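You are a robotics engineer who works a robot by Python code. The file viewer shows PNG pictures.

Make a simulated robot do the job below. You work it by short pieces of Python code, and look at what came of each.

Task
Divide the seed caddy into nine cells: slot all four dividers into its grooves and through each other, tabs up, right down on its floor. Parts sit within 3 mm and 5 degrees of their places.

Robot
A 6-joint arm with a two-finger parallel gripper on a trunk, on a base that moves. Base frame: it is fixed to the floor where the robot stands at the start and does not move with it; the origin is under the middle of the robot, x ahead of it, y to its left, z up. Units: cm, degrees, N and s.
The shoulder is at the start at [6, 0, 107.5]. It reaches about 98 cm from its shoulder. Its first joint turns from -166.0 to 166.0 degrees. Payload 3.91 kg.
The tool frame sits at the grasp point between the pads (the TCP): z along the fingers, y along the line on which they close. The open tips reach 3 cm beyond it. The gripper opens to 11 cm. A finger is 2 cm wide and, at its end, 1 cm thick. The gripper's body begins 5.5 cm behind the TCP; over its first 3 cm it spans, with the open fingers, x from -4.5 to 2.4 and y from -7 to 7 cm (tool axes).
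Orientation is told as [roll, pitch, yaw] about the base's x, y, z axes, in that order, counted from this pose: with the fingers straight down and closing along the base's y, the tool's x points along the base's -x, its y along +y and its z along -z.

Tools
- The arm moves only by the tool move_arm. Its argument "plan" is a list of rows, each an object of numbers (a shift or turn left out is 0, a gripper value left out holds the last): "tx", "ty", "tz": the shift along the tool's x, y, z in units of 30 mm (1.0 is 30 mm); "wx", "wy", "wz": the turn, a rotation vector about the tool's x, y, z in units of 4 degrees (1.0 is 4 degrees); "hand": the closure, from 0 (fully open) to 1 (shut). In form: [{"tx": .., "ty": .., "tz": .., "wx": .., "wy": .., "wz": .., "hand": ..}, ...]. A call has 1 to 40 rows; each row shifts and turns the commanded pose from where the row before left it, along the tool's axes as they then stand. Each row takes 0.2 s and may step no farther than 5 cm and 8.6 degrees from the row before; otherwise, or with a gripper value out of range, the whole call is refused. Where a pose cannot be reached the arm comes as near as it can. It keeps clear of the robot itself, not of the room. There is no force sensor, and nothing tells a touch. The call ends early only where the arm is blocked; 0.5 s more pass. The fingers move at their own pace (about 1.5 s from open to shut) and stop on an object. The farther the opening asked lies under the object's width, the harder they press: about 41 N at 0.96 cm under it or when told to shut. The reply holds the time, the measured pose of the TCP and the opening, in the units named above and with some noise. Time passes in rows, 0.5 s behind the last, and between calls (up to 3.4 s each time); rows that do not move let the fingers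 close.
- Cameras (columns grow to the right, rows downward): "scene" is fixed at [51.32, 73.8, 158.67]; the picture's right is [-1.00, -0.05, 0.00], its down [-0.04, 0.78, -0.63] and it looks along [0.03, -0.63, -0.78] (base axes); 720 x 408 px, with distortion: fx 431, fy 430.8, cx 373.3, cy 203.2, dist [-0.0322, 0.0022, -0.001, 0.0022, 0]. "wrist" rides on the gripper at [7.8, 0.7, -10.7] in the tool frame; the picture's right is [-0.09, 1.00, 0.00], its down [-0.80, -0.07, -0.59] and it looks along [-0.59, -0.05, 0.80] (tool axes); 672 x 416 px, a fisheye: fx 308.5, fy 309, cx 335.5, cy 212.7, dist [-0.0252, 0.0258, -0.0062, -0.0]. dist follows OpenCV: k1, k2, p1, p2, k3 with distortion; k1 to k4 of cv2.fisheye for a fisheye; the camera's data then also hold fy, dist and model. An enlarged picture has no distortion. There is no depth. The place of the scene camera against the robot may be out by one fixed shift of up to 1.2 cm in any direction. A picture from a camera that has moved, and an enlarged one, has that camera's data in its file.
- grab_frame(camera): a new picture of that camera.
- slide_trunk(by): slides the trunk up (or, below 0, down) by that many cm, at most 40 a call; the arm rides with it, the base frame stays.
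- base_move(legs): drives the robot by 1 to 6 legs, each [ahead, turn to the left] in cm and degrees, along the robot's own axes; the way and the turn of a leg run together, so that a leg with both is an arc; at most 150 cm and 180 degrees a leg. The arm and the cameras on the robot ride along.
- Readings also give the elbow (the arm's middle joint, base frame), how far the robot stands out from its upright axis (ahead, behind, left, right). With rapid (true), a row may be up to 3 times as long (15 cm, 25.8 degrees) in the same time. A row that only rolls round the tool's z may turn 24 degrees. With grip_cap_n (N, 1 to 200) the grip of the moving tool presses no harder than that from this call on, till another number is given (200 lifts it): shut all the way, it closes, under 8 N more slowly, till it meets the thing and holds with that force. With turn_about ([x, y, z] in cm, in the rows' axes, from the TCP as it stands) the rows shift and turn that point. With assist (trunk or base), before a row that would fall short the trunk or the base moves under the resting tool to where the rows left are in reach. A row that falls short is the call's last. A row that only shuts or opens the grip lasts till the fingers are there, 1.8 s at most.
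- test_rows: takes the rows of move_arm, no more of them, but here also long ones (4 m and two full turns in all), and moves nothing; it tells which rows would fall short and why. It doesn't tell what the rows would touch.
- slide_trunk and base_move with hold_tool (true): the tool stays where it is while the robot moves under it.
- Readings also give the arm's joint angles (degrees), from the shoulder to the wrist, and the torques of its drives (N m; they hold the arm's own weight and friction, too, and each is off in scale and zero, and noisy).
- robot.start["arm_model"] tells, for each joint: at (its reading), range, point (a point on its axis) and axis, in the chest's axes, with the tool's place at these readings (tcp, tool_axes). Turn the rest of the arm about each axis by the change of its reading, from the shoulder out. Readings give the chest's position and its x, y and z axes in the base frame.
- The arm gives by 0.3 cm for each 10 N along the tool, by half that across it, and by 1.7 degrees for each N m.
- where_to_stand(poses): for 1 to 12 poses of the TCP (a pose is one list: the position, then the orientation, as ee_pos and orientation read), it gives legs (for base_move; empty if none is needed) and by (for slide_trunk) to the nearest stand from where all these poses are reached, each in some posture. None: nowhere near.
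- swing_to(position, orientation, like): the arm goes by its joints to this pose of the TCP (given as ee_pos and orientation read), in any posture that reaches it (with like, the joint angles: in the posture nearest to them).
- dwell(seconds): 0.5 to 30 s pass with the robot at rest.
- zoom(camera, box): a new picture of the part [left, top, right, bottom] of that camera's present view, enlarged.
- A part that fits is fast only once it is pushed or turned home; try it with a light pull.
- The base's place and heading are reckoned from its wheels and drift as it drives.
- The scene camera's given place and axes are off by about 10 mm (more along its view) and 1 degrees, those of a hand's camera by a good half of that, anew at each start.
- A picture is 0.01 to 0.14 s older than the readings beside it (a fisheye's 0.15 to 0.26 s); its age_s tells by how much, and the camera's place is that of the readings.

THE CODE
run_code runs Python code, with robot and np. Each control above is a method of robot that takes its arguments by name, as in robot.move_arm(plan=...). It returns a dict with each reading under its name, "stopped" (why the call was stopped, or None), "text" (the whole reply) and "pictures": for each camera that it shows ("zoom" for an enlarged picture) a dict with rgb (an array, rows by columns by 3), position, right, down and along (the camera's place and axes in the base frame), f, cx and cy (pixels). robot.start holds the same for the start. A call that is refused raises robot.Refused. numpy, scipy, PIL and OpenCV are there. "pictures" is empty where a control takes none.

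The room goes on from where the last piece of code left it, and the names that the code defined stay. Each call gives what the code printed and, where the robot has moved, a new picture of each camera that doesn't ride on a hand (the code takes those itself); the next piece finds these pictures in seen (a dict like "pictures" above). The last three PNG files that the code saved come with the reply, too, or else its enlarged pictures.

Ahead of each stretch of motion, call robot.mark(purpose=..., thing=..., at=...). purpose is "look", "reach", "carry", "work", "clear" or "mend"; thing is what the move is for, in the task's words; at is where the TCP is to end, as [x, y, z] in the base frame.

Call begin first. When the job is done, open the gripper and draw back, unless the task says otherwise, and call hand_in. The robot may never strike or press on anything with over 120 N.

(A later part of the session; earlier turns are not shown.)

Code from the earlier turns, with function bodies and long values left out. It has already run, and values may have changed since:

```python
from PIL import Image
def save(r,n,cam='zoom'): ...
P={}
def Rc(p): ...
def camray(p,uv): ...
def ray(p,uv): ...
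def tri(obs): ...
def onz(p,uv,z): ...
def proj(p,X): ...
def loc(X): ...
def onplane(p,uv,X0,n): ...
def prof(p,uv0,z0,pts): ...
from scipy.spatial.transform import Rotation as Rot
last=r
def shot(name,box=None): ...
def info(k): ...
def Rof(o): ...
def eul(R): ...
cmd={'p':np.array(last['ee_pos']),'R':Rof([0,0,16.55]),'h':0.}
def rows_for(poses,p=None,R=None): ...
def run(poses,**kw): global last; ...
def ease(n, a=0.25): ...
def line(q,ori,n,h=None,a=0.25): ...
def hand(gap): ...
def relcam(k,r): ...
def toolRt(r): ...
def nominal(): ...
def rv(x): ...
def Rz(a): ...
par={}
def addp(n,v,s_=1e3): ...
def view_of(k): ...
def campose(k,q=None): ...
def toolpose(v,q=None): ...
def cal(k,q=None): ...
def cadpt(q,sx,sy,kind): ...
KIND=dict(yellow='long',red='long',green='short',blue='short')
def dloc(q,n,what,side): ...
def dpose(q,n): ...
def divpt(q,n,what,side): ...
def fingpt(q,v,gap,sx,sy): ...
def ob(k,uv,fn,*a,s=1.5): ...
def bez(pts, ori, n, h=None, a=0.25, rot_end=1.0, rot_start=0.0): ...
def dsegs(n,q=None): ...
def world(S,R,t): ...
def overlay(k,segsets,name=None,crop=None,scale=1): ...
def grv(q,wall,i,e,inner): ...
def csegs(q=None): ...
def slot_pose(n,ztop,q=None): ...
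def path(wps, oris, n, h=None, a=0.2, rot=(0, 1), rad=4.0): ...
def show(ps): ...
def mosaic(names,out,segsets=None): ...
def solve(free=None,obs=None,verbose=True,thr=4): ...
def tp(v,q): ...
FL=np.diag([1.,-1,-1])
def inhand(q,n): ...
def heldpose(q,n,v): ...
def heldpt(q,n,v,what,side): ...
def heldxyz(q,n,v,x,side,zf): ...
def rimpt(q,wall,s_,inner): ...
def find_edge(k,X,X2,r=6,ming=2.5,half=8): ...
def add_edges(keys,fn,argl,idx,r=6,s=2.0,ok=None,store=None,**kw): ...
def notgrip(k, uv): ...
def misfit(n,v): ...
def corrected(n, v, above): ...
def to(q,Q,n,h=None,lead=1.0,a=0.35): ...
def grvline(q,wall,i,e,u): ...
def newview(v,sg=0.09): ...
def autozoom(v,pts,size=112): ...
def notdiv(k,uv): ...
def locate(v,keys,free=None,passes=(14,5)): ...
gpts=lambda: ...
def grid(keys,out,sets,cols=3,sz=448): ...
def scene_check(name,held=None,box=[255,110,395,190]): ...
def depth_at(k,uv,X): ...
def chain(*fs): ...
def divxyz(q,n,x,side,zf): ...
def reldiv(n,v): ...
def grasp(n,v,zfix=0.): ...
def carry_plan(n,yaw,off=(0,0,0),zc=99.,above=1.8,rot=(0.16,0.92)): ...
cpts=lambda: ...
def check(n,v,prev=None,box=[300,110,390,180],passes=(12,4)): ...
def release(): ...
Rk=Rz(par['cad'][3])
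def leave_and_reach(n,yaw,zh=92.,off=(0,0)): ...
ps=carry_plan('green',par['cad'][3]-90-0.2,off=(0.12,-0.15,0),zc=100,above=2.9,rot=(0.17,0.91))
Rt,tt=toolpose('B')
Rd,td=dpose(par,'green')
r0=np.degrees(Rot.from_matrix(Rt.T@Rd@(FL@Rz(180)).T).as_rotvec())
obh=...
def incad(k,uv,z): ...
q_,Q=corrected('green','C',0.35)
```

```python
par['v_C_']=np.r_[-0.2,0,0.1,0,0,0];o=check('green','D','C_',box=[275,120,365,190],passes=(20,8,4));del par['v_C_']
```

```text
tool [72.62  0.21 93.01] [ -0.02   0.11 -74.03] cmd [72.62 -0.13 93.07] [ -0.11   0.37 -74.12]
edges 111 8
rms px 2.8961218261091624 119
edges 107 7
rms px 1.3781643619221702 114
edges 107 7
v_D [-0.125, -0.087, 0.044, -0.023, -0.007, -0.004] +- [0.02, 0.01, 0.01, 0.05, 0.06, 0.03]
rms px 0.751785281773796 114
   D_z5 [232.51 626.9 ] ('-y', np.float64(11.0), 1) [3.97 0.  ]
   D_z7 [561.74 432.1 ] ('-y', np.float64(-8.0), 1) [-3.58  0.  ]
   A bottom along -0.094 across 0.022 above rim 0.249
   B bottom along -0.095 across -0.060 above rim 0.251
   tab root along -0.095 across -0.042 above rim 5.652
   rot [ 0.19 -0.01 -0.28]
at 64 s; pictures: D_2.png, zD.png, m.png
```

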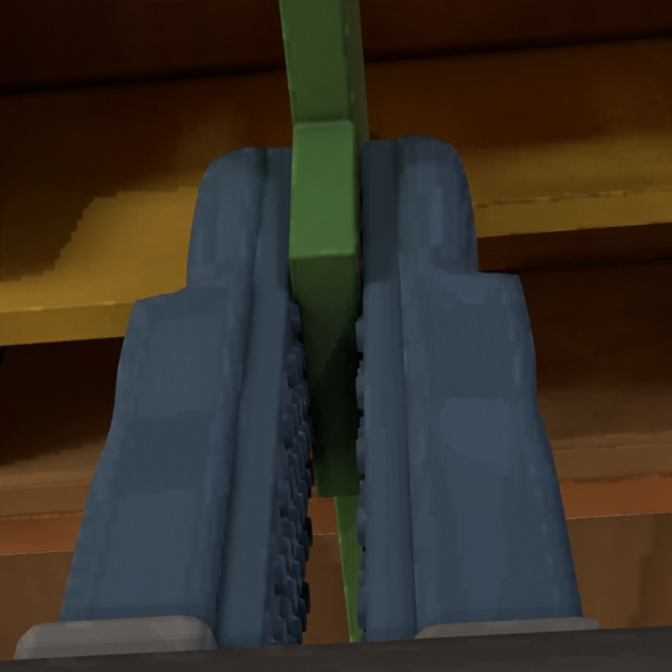

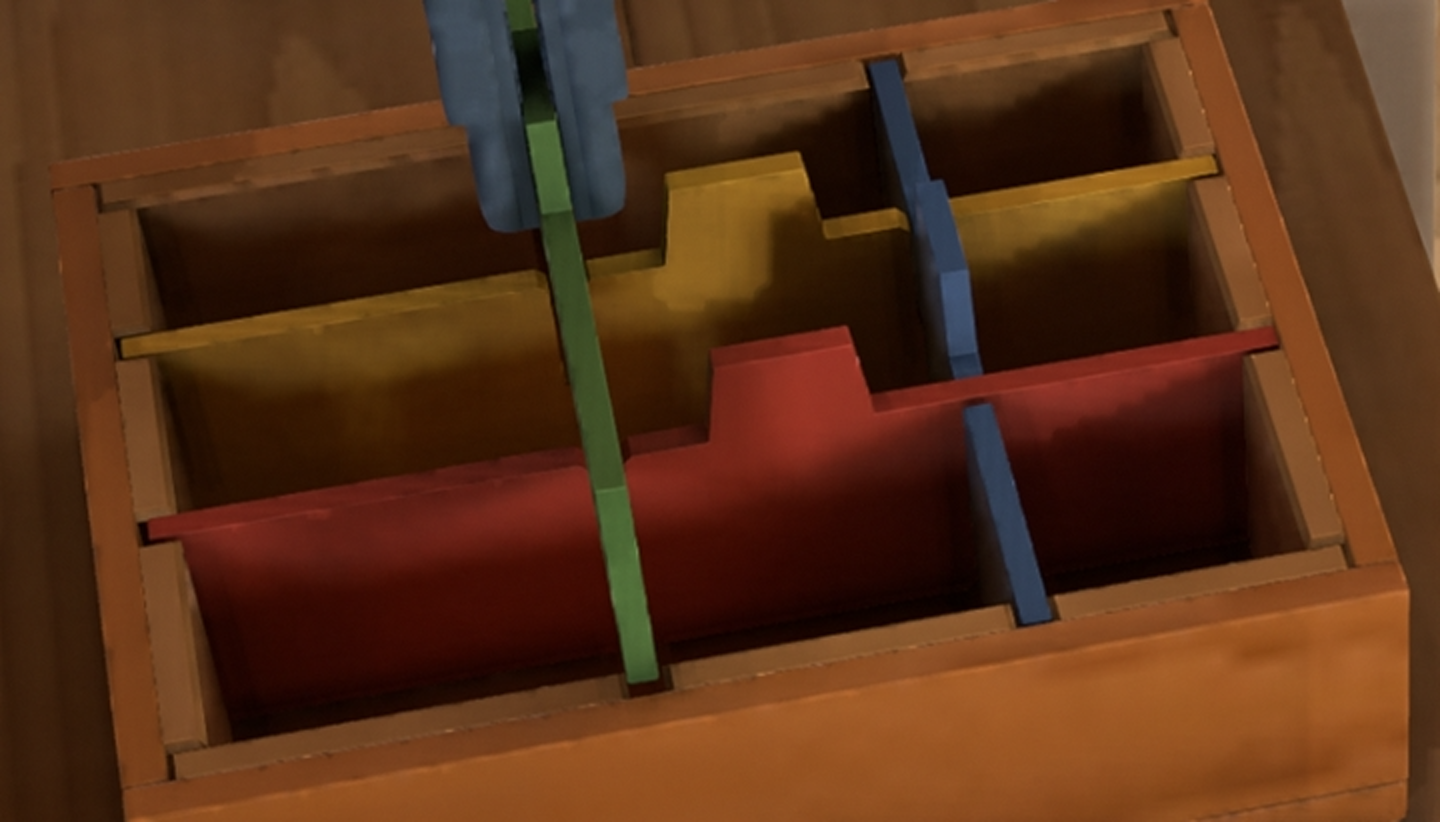

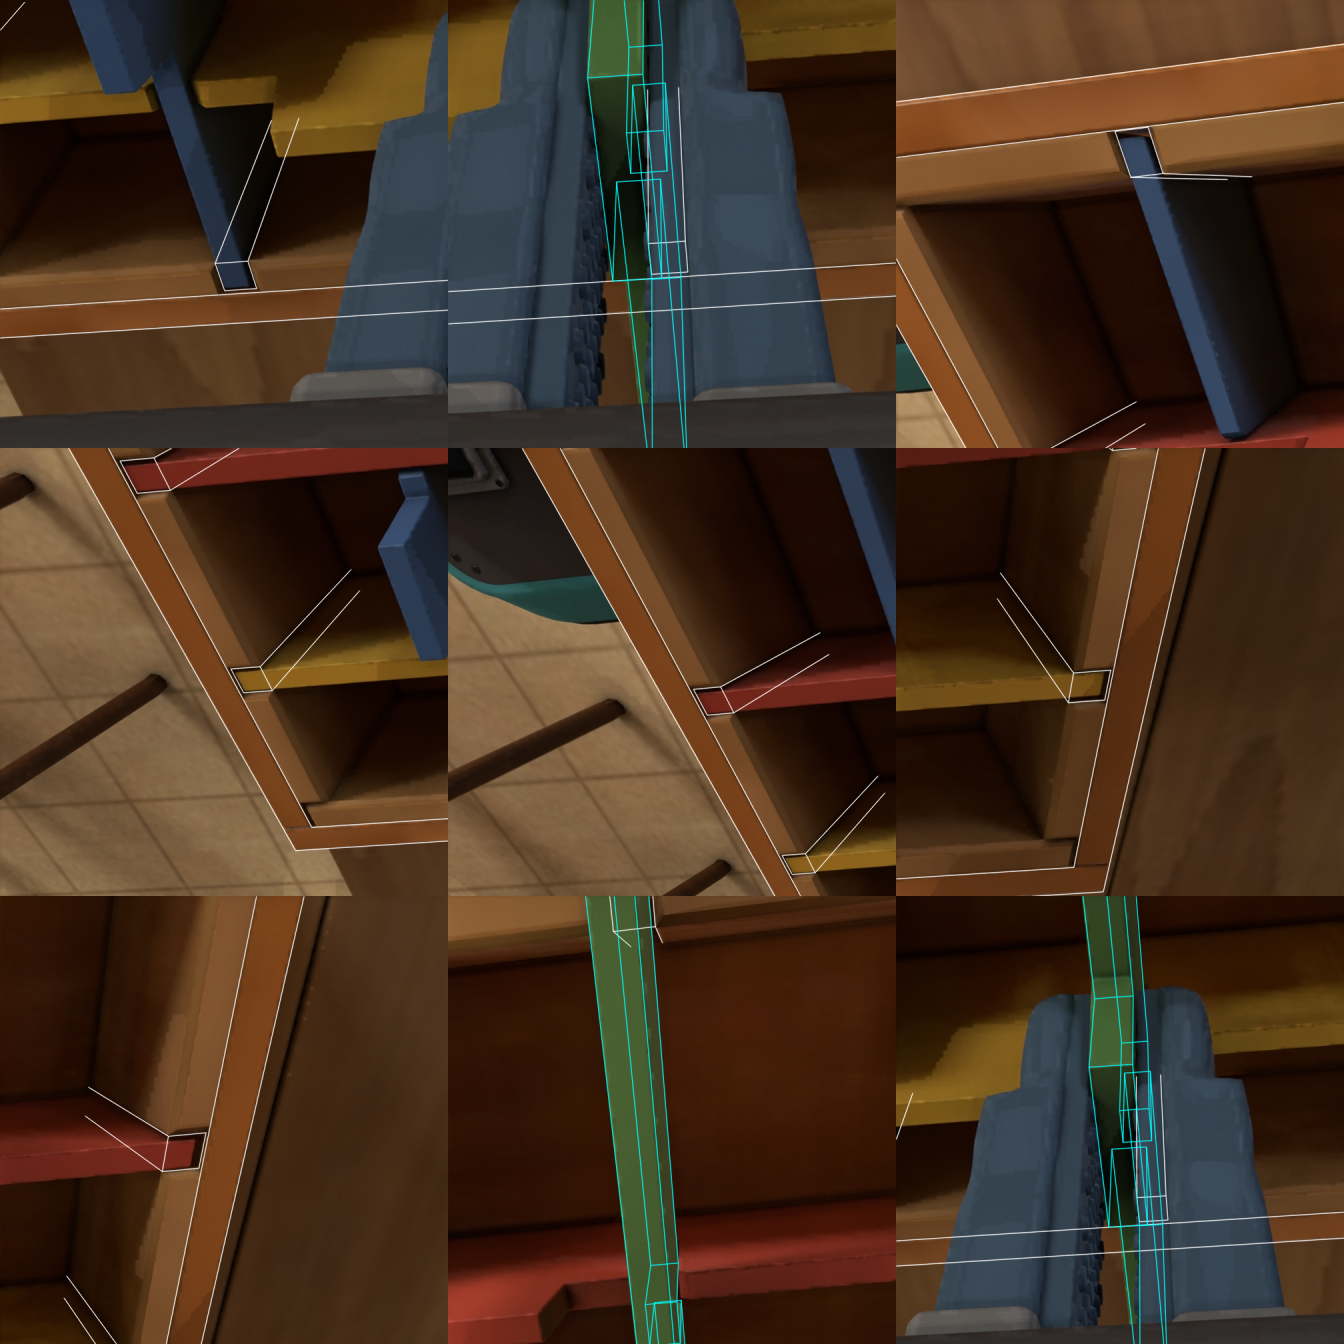

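```python
q_=cmd['p']+Rk@[-0.02,-0.12,0]+[0,0,-3.75];Q=Rz(0.2)@cmd['R']
robot.mark(purpose='work',thing='green divider',at=[float(q_[0]),float(q_[1]),87.1])
r=run(to(q_,Q,8,lead=0.05,a=0.25))
```

```text
t 66.3 stopped None ee [72.63, 0.06, 89.1] [-0.1, 0.4, -73.7] gap 0.52 | cmd [72.64 -0.26 89.32] [ -0.11   0.37 -73.92]
 joints [19.1, 40.5, 0.0, 99.2, 0.8, 40.5, 70.6] tq [0.75, -21.11, -0.82, -6.49, 0.02, 0.47, 0.12] chest [11.32, 0.55, 107.52]
at 66 s; pictures: scene
```

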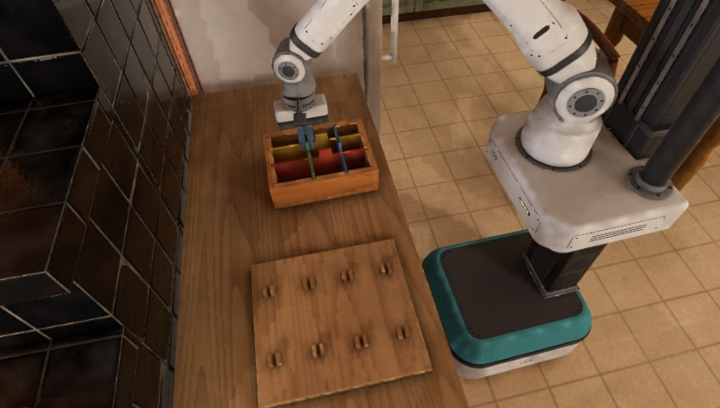

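```python
o=check('green','E','D',box=[275,120,365,190],passes=(20,8,4))
```

```text
tool [72.93 -0.06 89.18] [ -0.14   0.53 -73.62] cmd [72.64 -0.26 89.32] [ -0.11   0.37 -73.92]
edges 58 5
rms px 0.9036194517511161 63
edges 61 0
rms px 0.5599016958508242 61
edges 61 1
v_E [-0.343, -0.016, 0.158, 0.063, 0.007, -0.151] +- [0.02, 0.01, 0.01, 0.07, 0.07, 0.04]
rms px 0.560802369590711 62
   A bottom along 0.056 across -0.011 above rim -3.390
   B bottom along 0.055 across -0.014 above rim -3.536
   tab root along 0.102 across -0.021 above rim 1.932
   rot [ 0.09  0.49 -0.01]
at 66 s; pictures: E_2.png, zE.png, m.png
```

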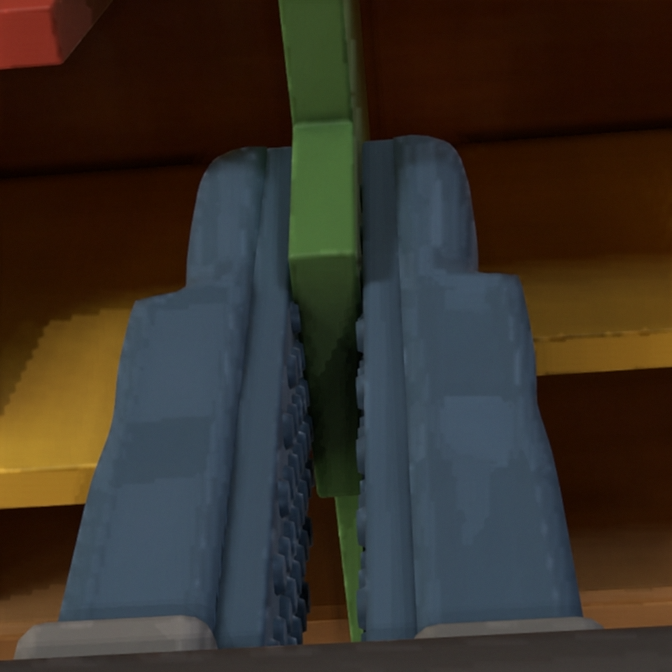

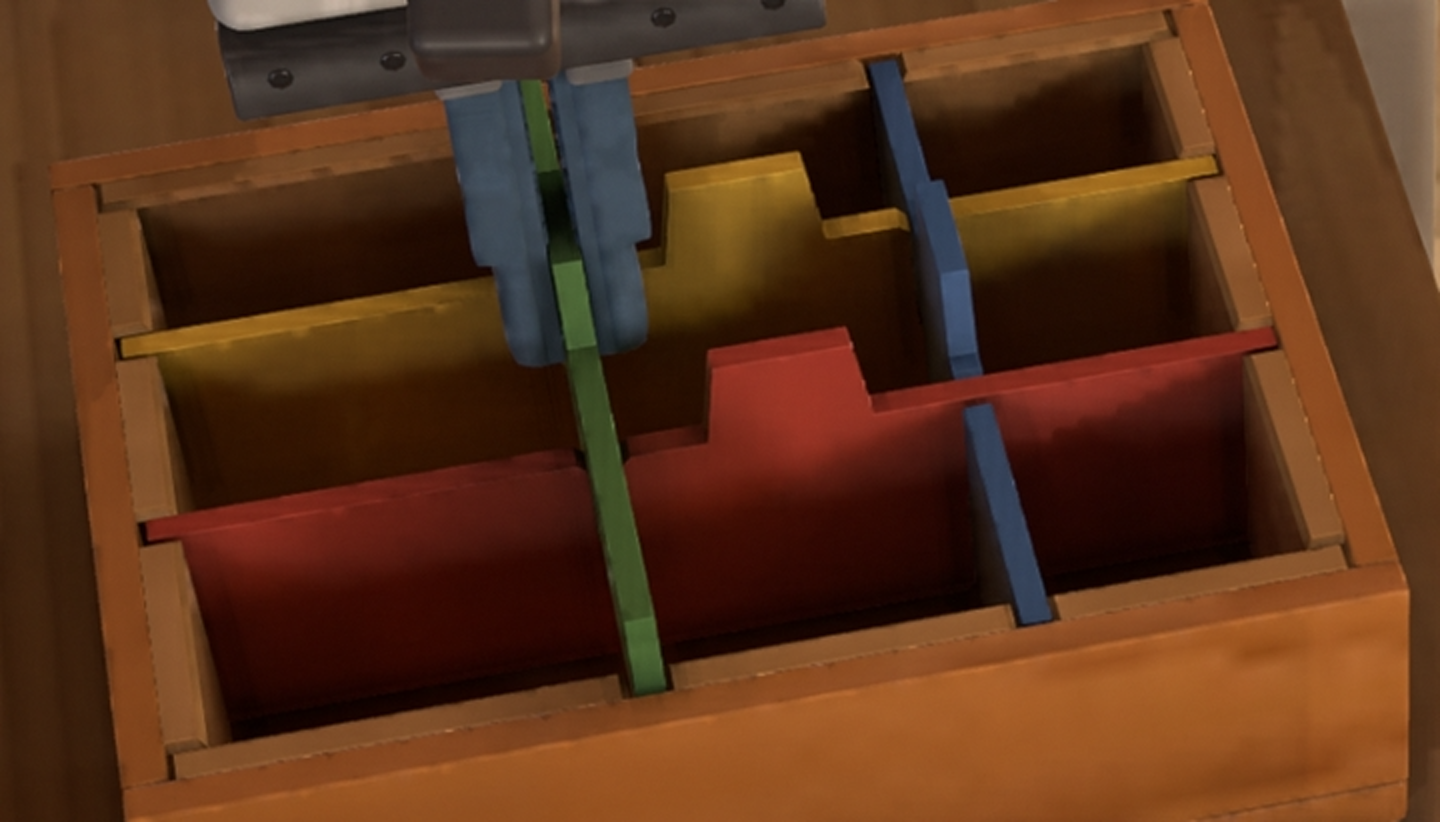

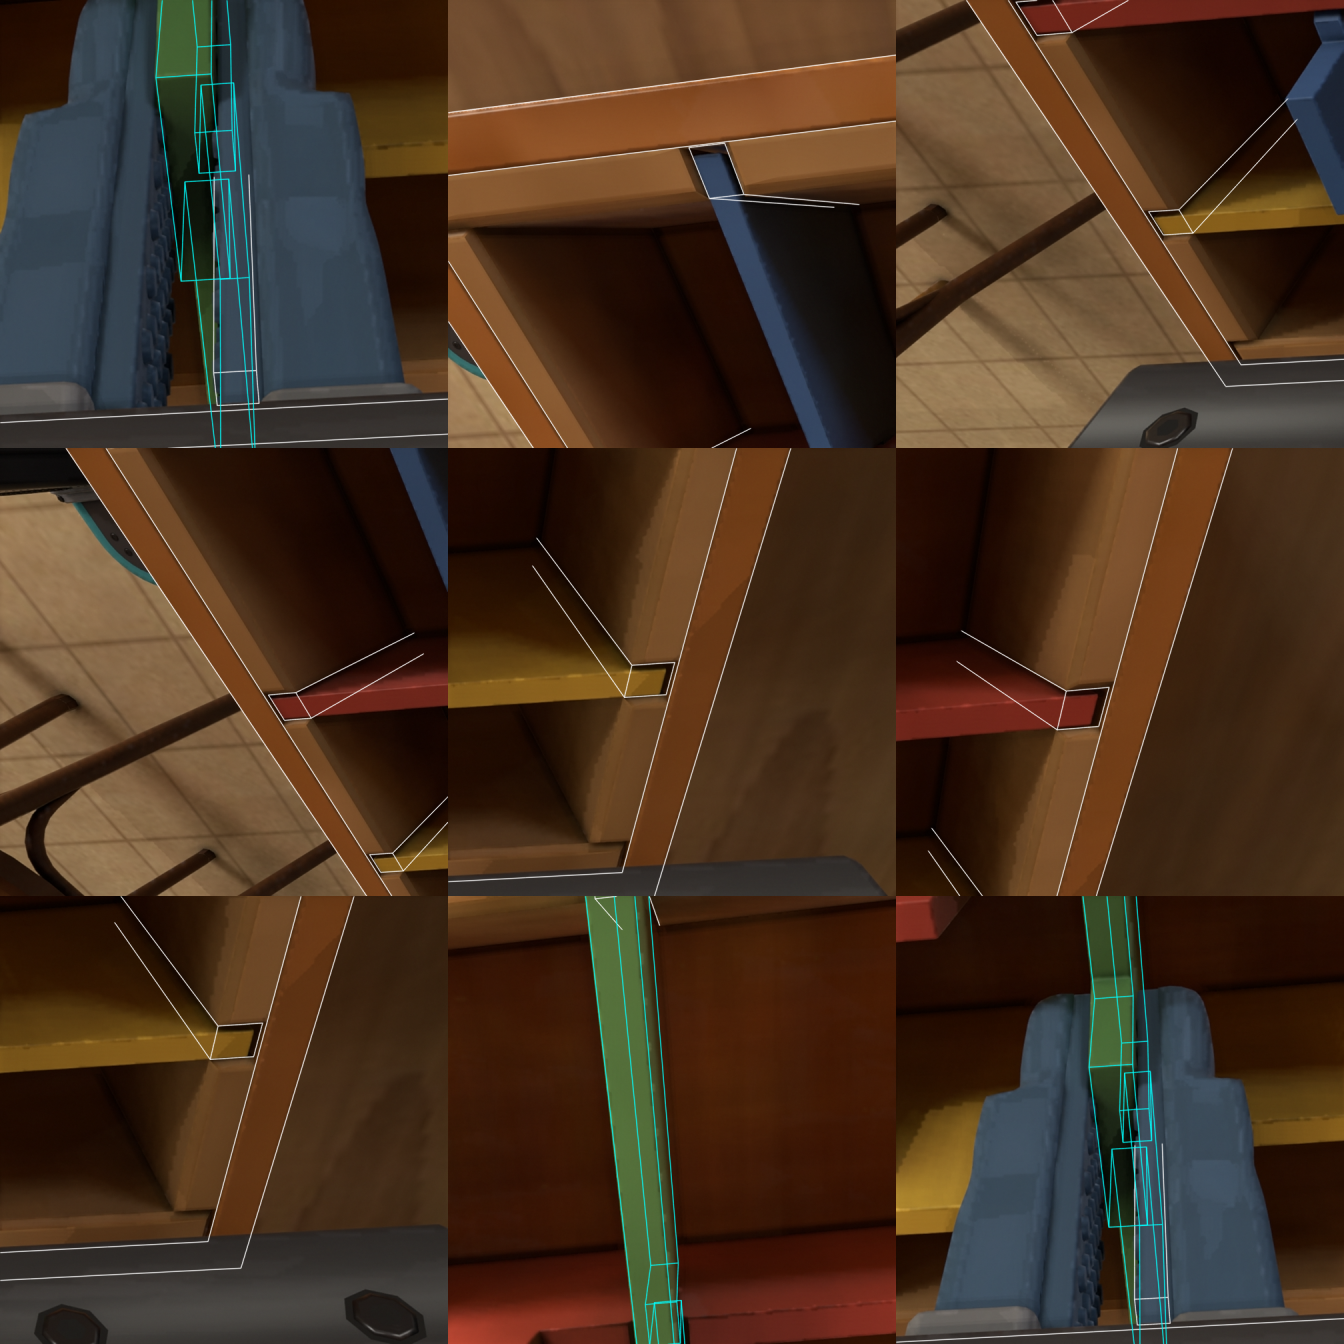

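```python
Rg,tg=slot_pose('green',0);Q=rv(-0.25*Rg[:,1])@cmd['R']
q_=cmd['p']+Rk@[0,0.06,0]+[0,0,-2.1-0.3]
robot.mark(purpose='work',thing='green divider',at=q_.tolist())
r=run(to(q_,Q,5,lead=0.6))
```

```text
t 67.5 stopped None ee [72.61, 0.07, 87.2] [0.0, 0.2, -73.6] gap 0.52 | cmd [72.62 -0.2  86.92] [ -0.11   0.12 -73.92]
 joints [18.9, 42.5, 0.0, 99.3, 0.2, 38.2, 71.2] tq [0.0, -16.36, -0.72, -3.03, -0.11, 0.29, 0.05] chest [11.33, 0.63, 107.51]
at 68 s; pictures: scene
```

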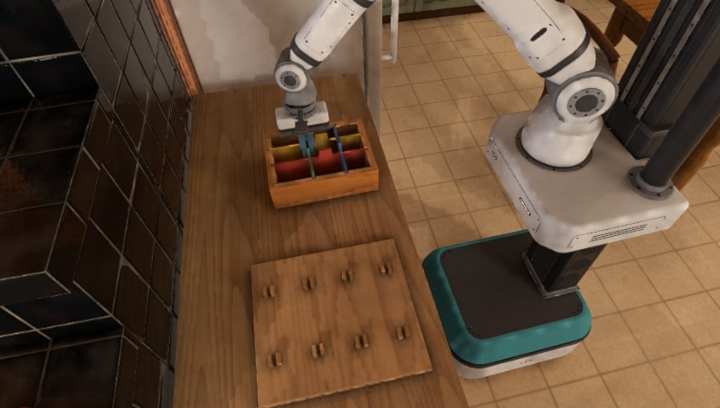

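```python
o=check('green','F','D',box=[275,120,365,190],passes=(22,8,4))
```

```text
tool [72.79  0.08 87.25] [ -0.     0.17 -73.63] cmd [72.62 -0.2  86.92] [ -0.11   0.12 -73.92]
edges 37 0
rms px 0.31434623392067446 37
edges 37 5
rms px 0.7880076687468359 42
edges 35 6
v_F [-0.27, -0.12, 0.039, -0.021, -0.077, -0.127] +- [0.02, 0.01, 0.01, 0.07, 0.09, 0.04]
rms px 0.43413298452346366 41
   A bottom along 0.059 across -0.041 above rim -5.508
   B bottom along 0.059 across -0.042 above rim -5.517
   tab root along 0.062 across -0.068 above rim -0.111
   rot [ 0.28  0.03 -0.  ]
at 68 s; pictures: F_2.png, zF.png, m.png
```

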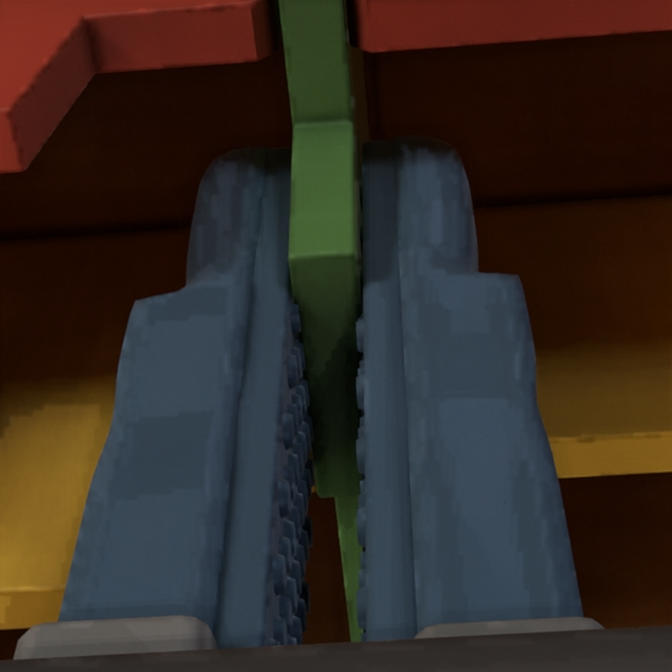

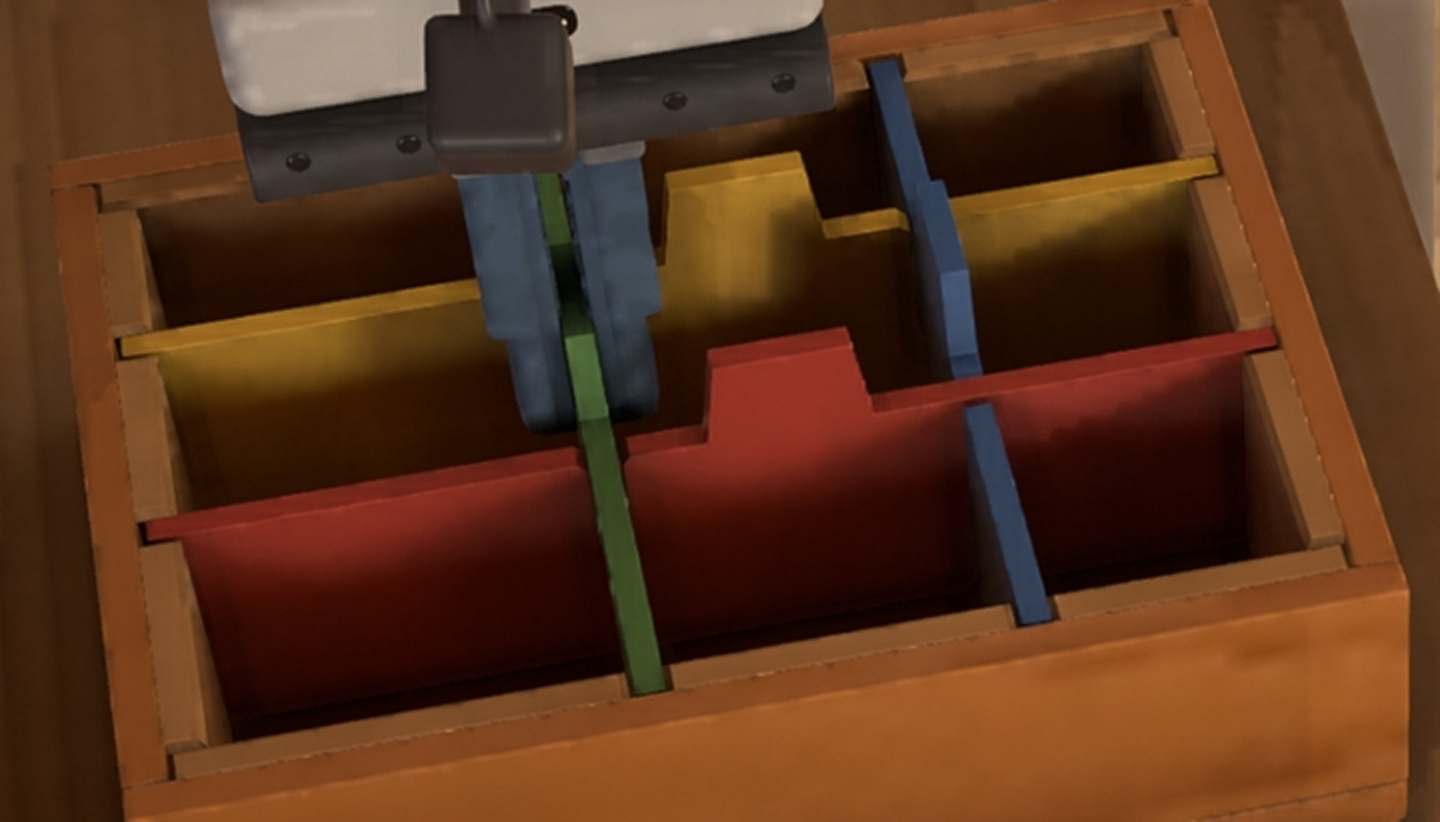

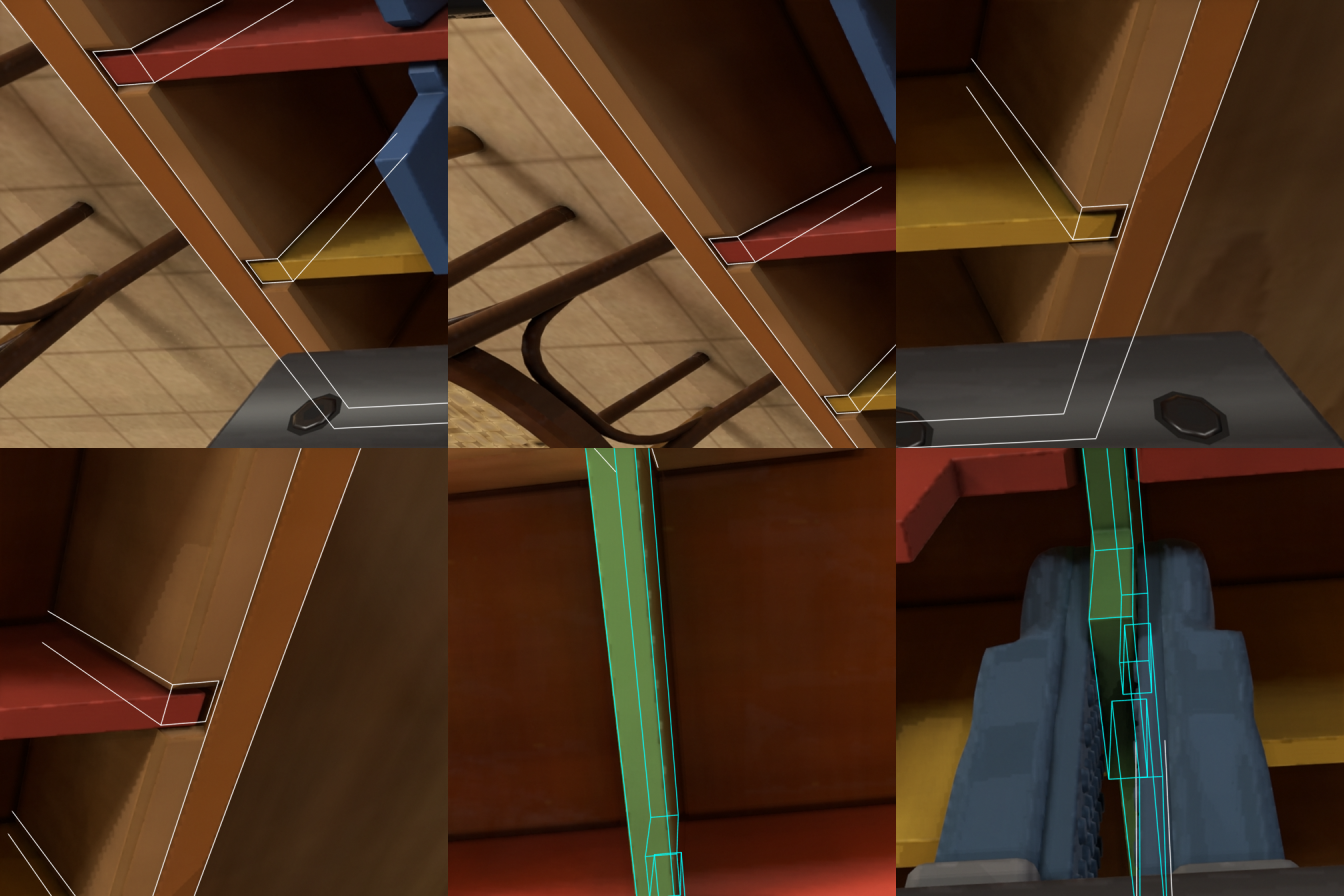

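```python
p0=cmd['p'].copy();end=np.array([67.5,3.5,106.])
robot.mark(purpose='clear',thing='green divider',at=end.tolist())
ps=path([[p0[0],p0[1],99.],end],[0,0,-73.9],None,None,a=0.25,rad=[(4,5)])
ps=release()+[(a,b,hand(2.6) if a[2]<95 else 0.0) for a,b,_ in ps];show(ps)
r=run(ps)
```

```text
[72.62 -0.2  86.92] [ -0.11   0.12 -73.92] 0.7642792384406165
[72.62 -0.2  87.45] [ -0.11   0.12 -73.92] 0.7642792384406165
[72.62 -0.2  89.04] [ -0.1    0.11 -73.92] 0.7642792384406165
[72.62 -0.2  91.55] [ -0.09   0.1  -73.92] 0.7642792384406165
[72.62 -0.2  94.2 ] [ -0.08   0.08 -73.91] 0.7642792384406165
[72.47 -0.09 96.84] [ -0.06   0.06 -73.91] 0.0
[71.75  0.43 99.43] [ -0.04   0.04 -73.91] 0.0
[ 70.46   1.36 101.9 ] [ -0.03   0.03 -73.9 ] 0.0
[ 68.87   2.51 104.13] [ -0.01   0.01 -73.9 ] 0.0
[ 67.84   3.25 105.53] [ -0.    0.  -73.9] 0.0
[ 67.5   3.5 106. ] [  0.    0.  -73.9] 0.0
t 70.6 stopped None ee [67.42, 3.87, 105.81] [-0.1, 0.1, -73.7] gap 10.97 | cmd [ 67.5   3.5 106. ] [  0.    0.  -73.9]
 joints [14.9, 20.4, 0.0, 103.2, 0.0, 56.5, 75.4] tq [-0.11, -16.44, -0.89, -8.8, 0.0, 0.04, -0.01] chest [11.35, 0.62, 107.55]
at 71 s; pictures: scene
```

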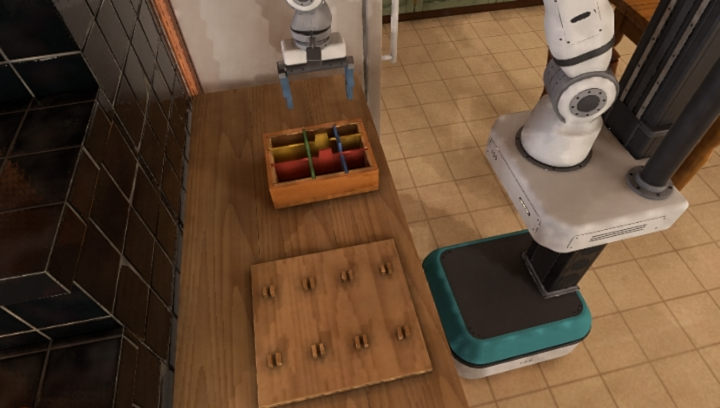

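```python
newview('G',0.2);par['v_G'][:3]=[-0.2,0,0.1]
keys=autozoom('G',gpts()+cpts()+[par['cad'][:3]]);keys=[k for k in keys if P[k]['f']>800]
o=locate('G',keys,passes=(14,7,4))
fin=[(world(dsegs(n),*slot_pose(n,par['cad'][2]-0.16)),(255,255,255)) for n in KIND]
u=proj(cal('G_0'),par['cad'][:3])[0];shot('G_all',[u[0]-125,max(u[1]-100,0),u[0]+125,u[1]+100])
scene_check('zG',box=[255,110,395,212]);overlay('zG',fin,scale=2);overlay('G_all',fin,scale=2)
Image.fromarray(P['G_all']['rgb']).save('G_all.png')
print(last['finger_gap'])
```

```text
tool [ 67.56   3.63 105.88] [ -0.1   -0.01 -73.62] cmd [ 67.5   3.5 106. ] [  0.    0.  -73.9]
edges 234 2
rms px 1.0955293090597182 236
edges 231 2
rms px 0.9487300728908061 233
edges 231 1
v_G [-0.097, 0.052, -0.073, -0.078, -0.017, -0.067] +- [0.03, 0.02, 0.01, 0.06, 0.07, 0.03]
rms px 0.7693764848463606 232
10.97
at 71 s; pictures: zGo.png, G_allo.png, G_all.png
```

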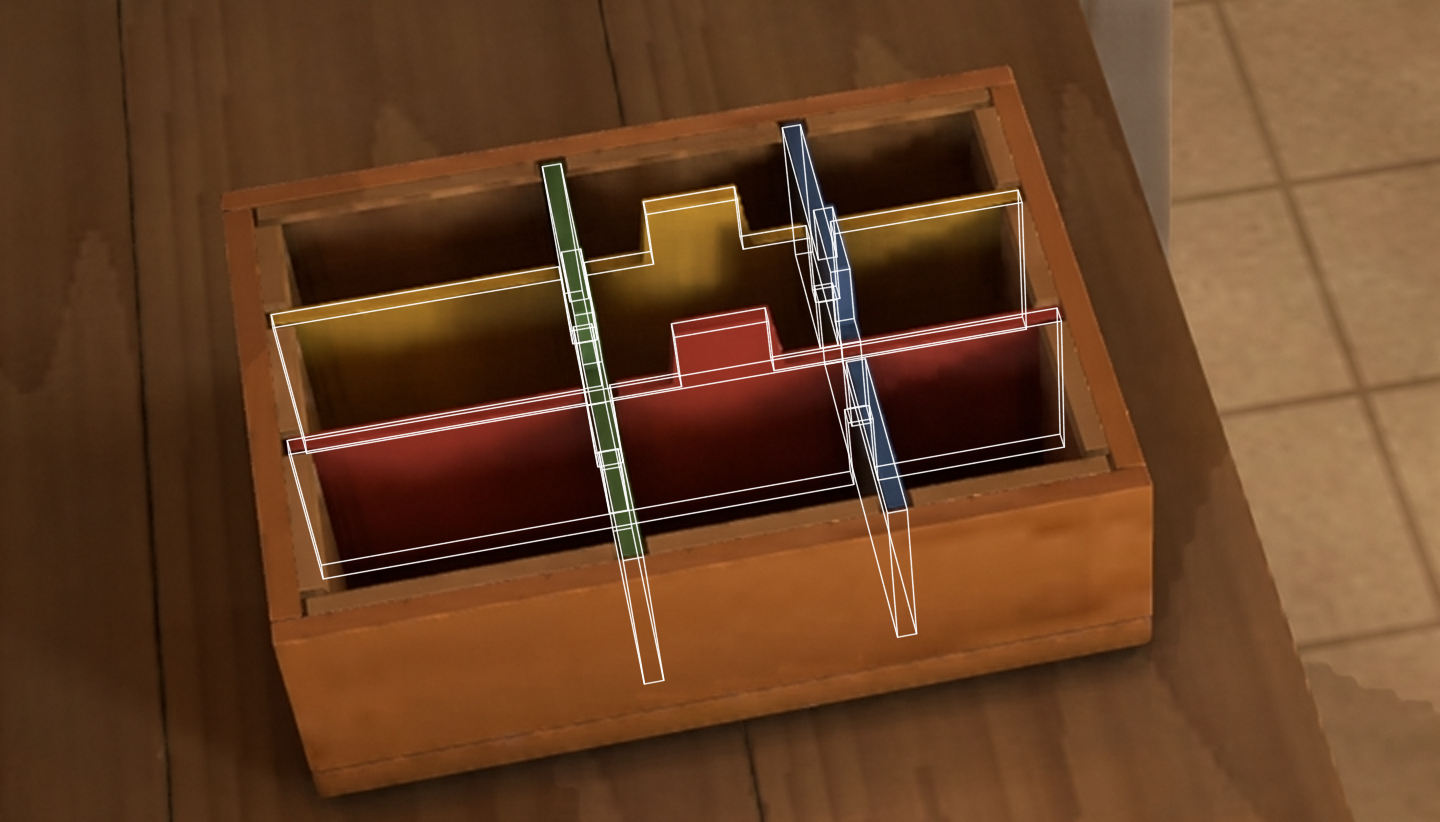

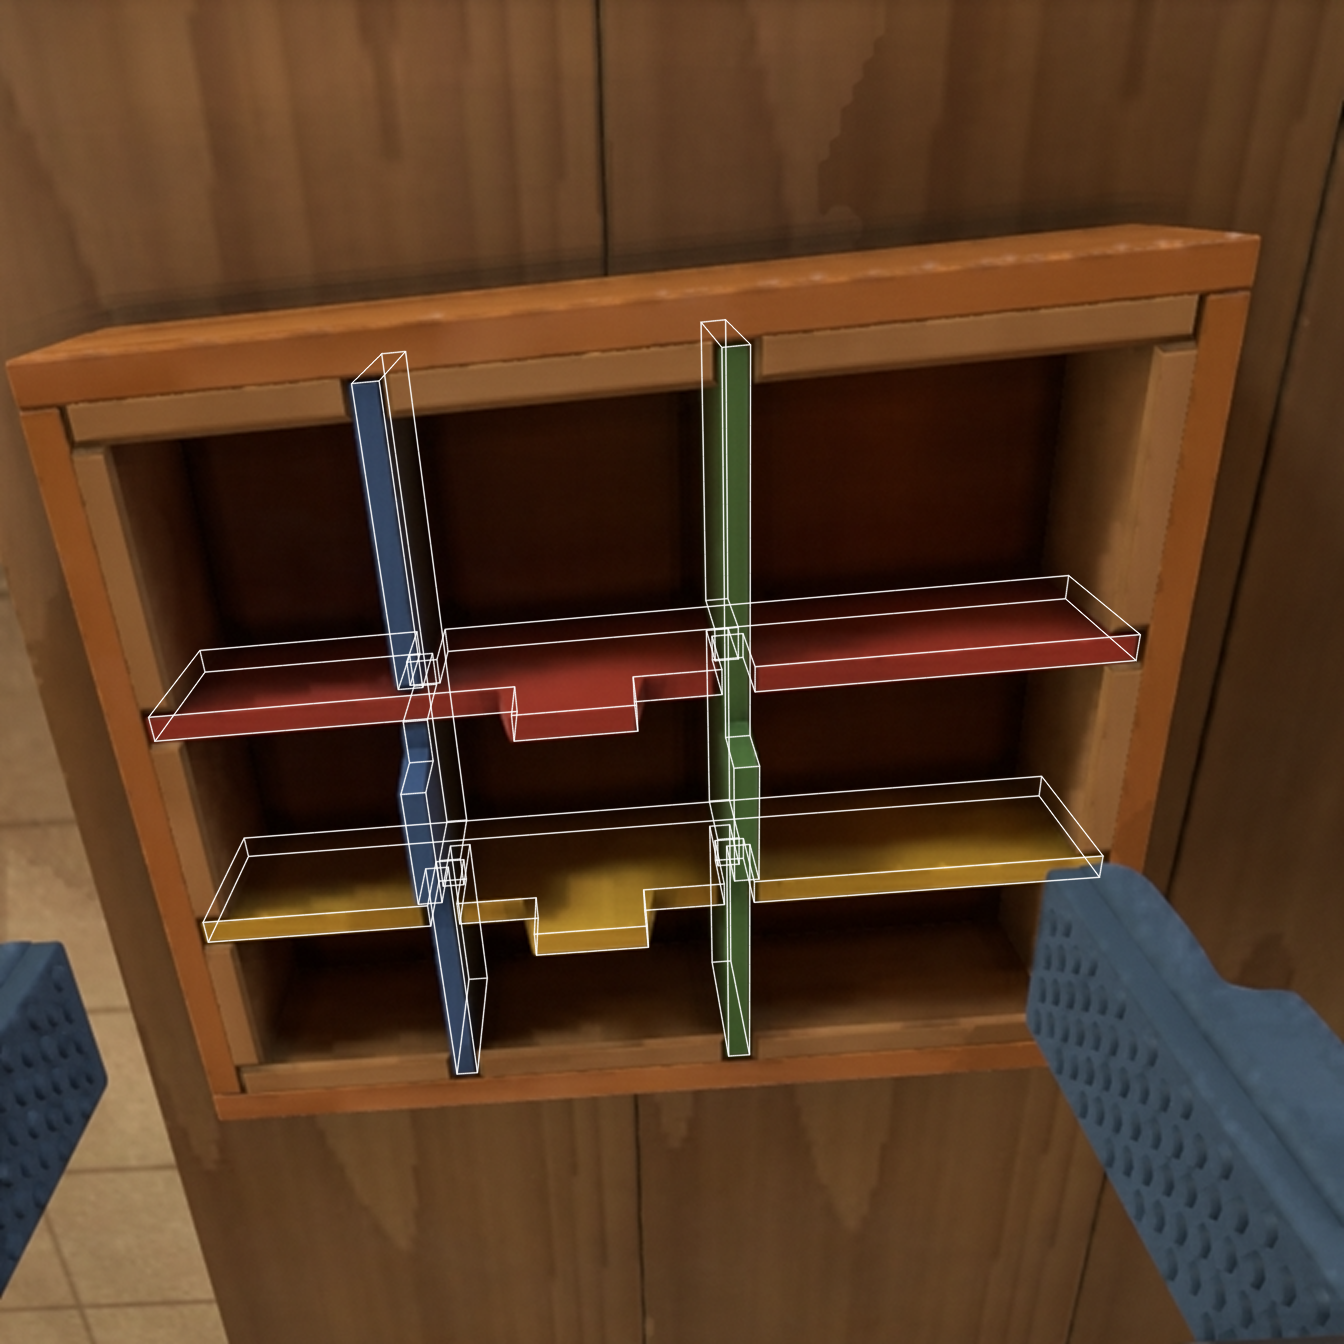

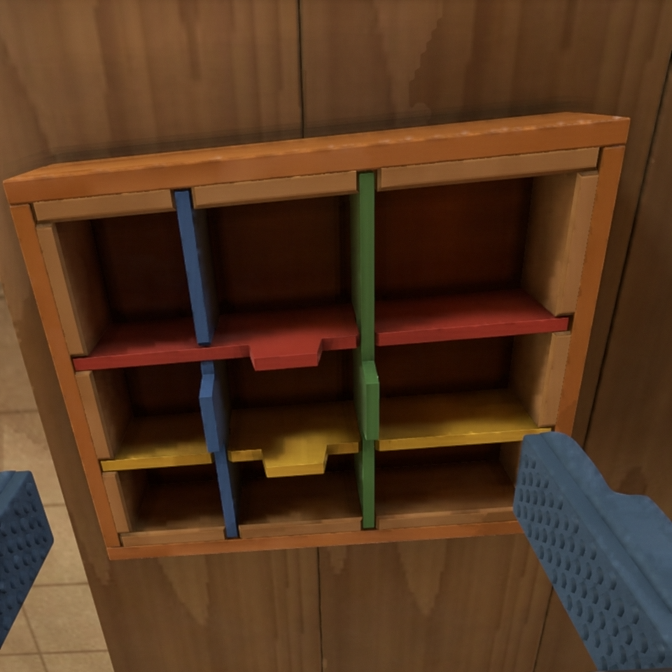

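Request:
hand_in()

```text
Handed in.
```

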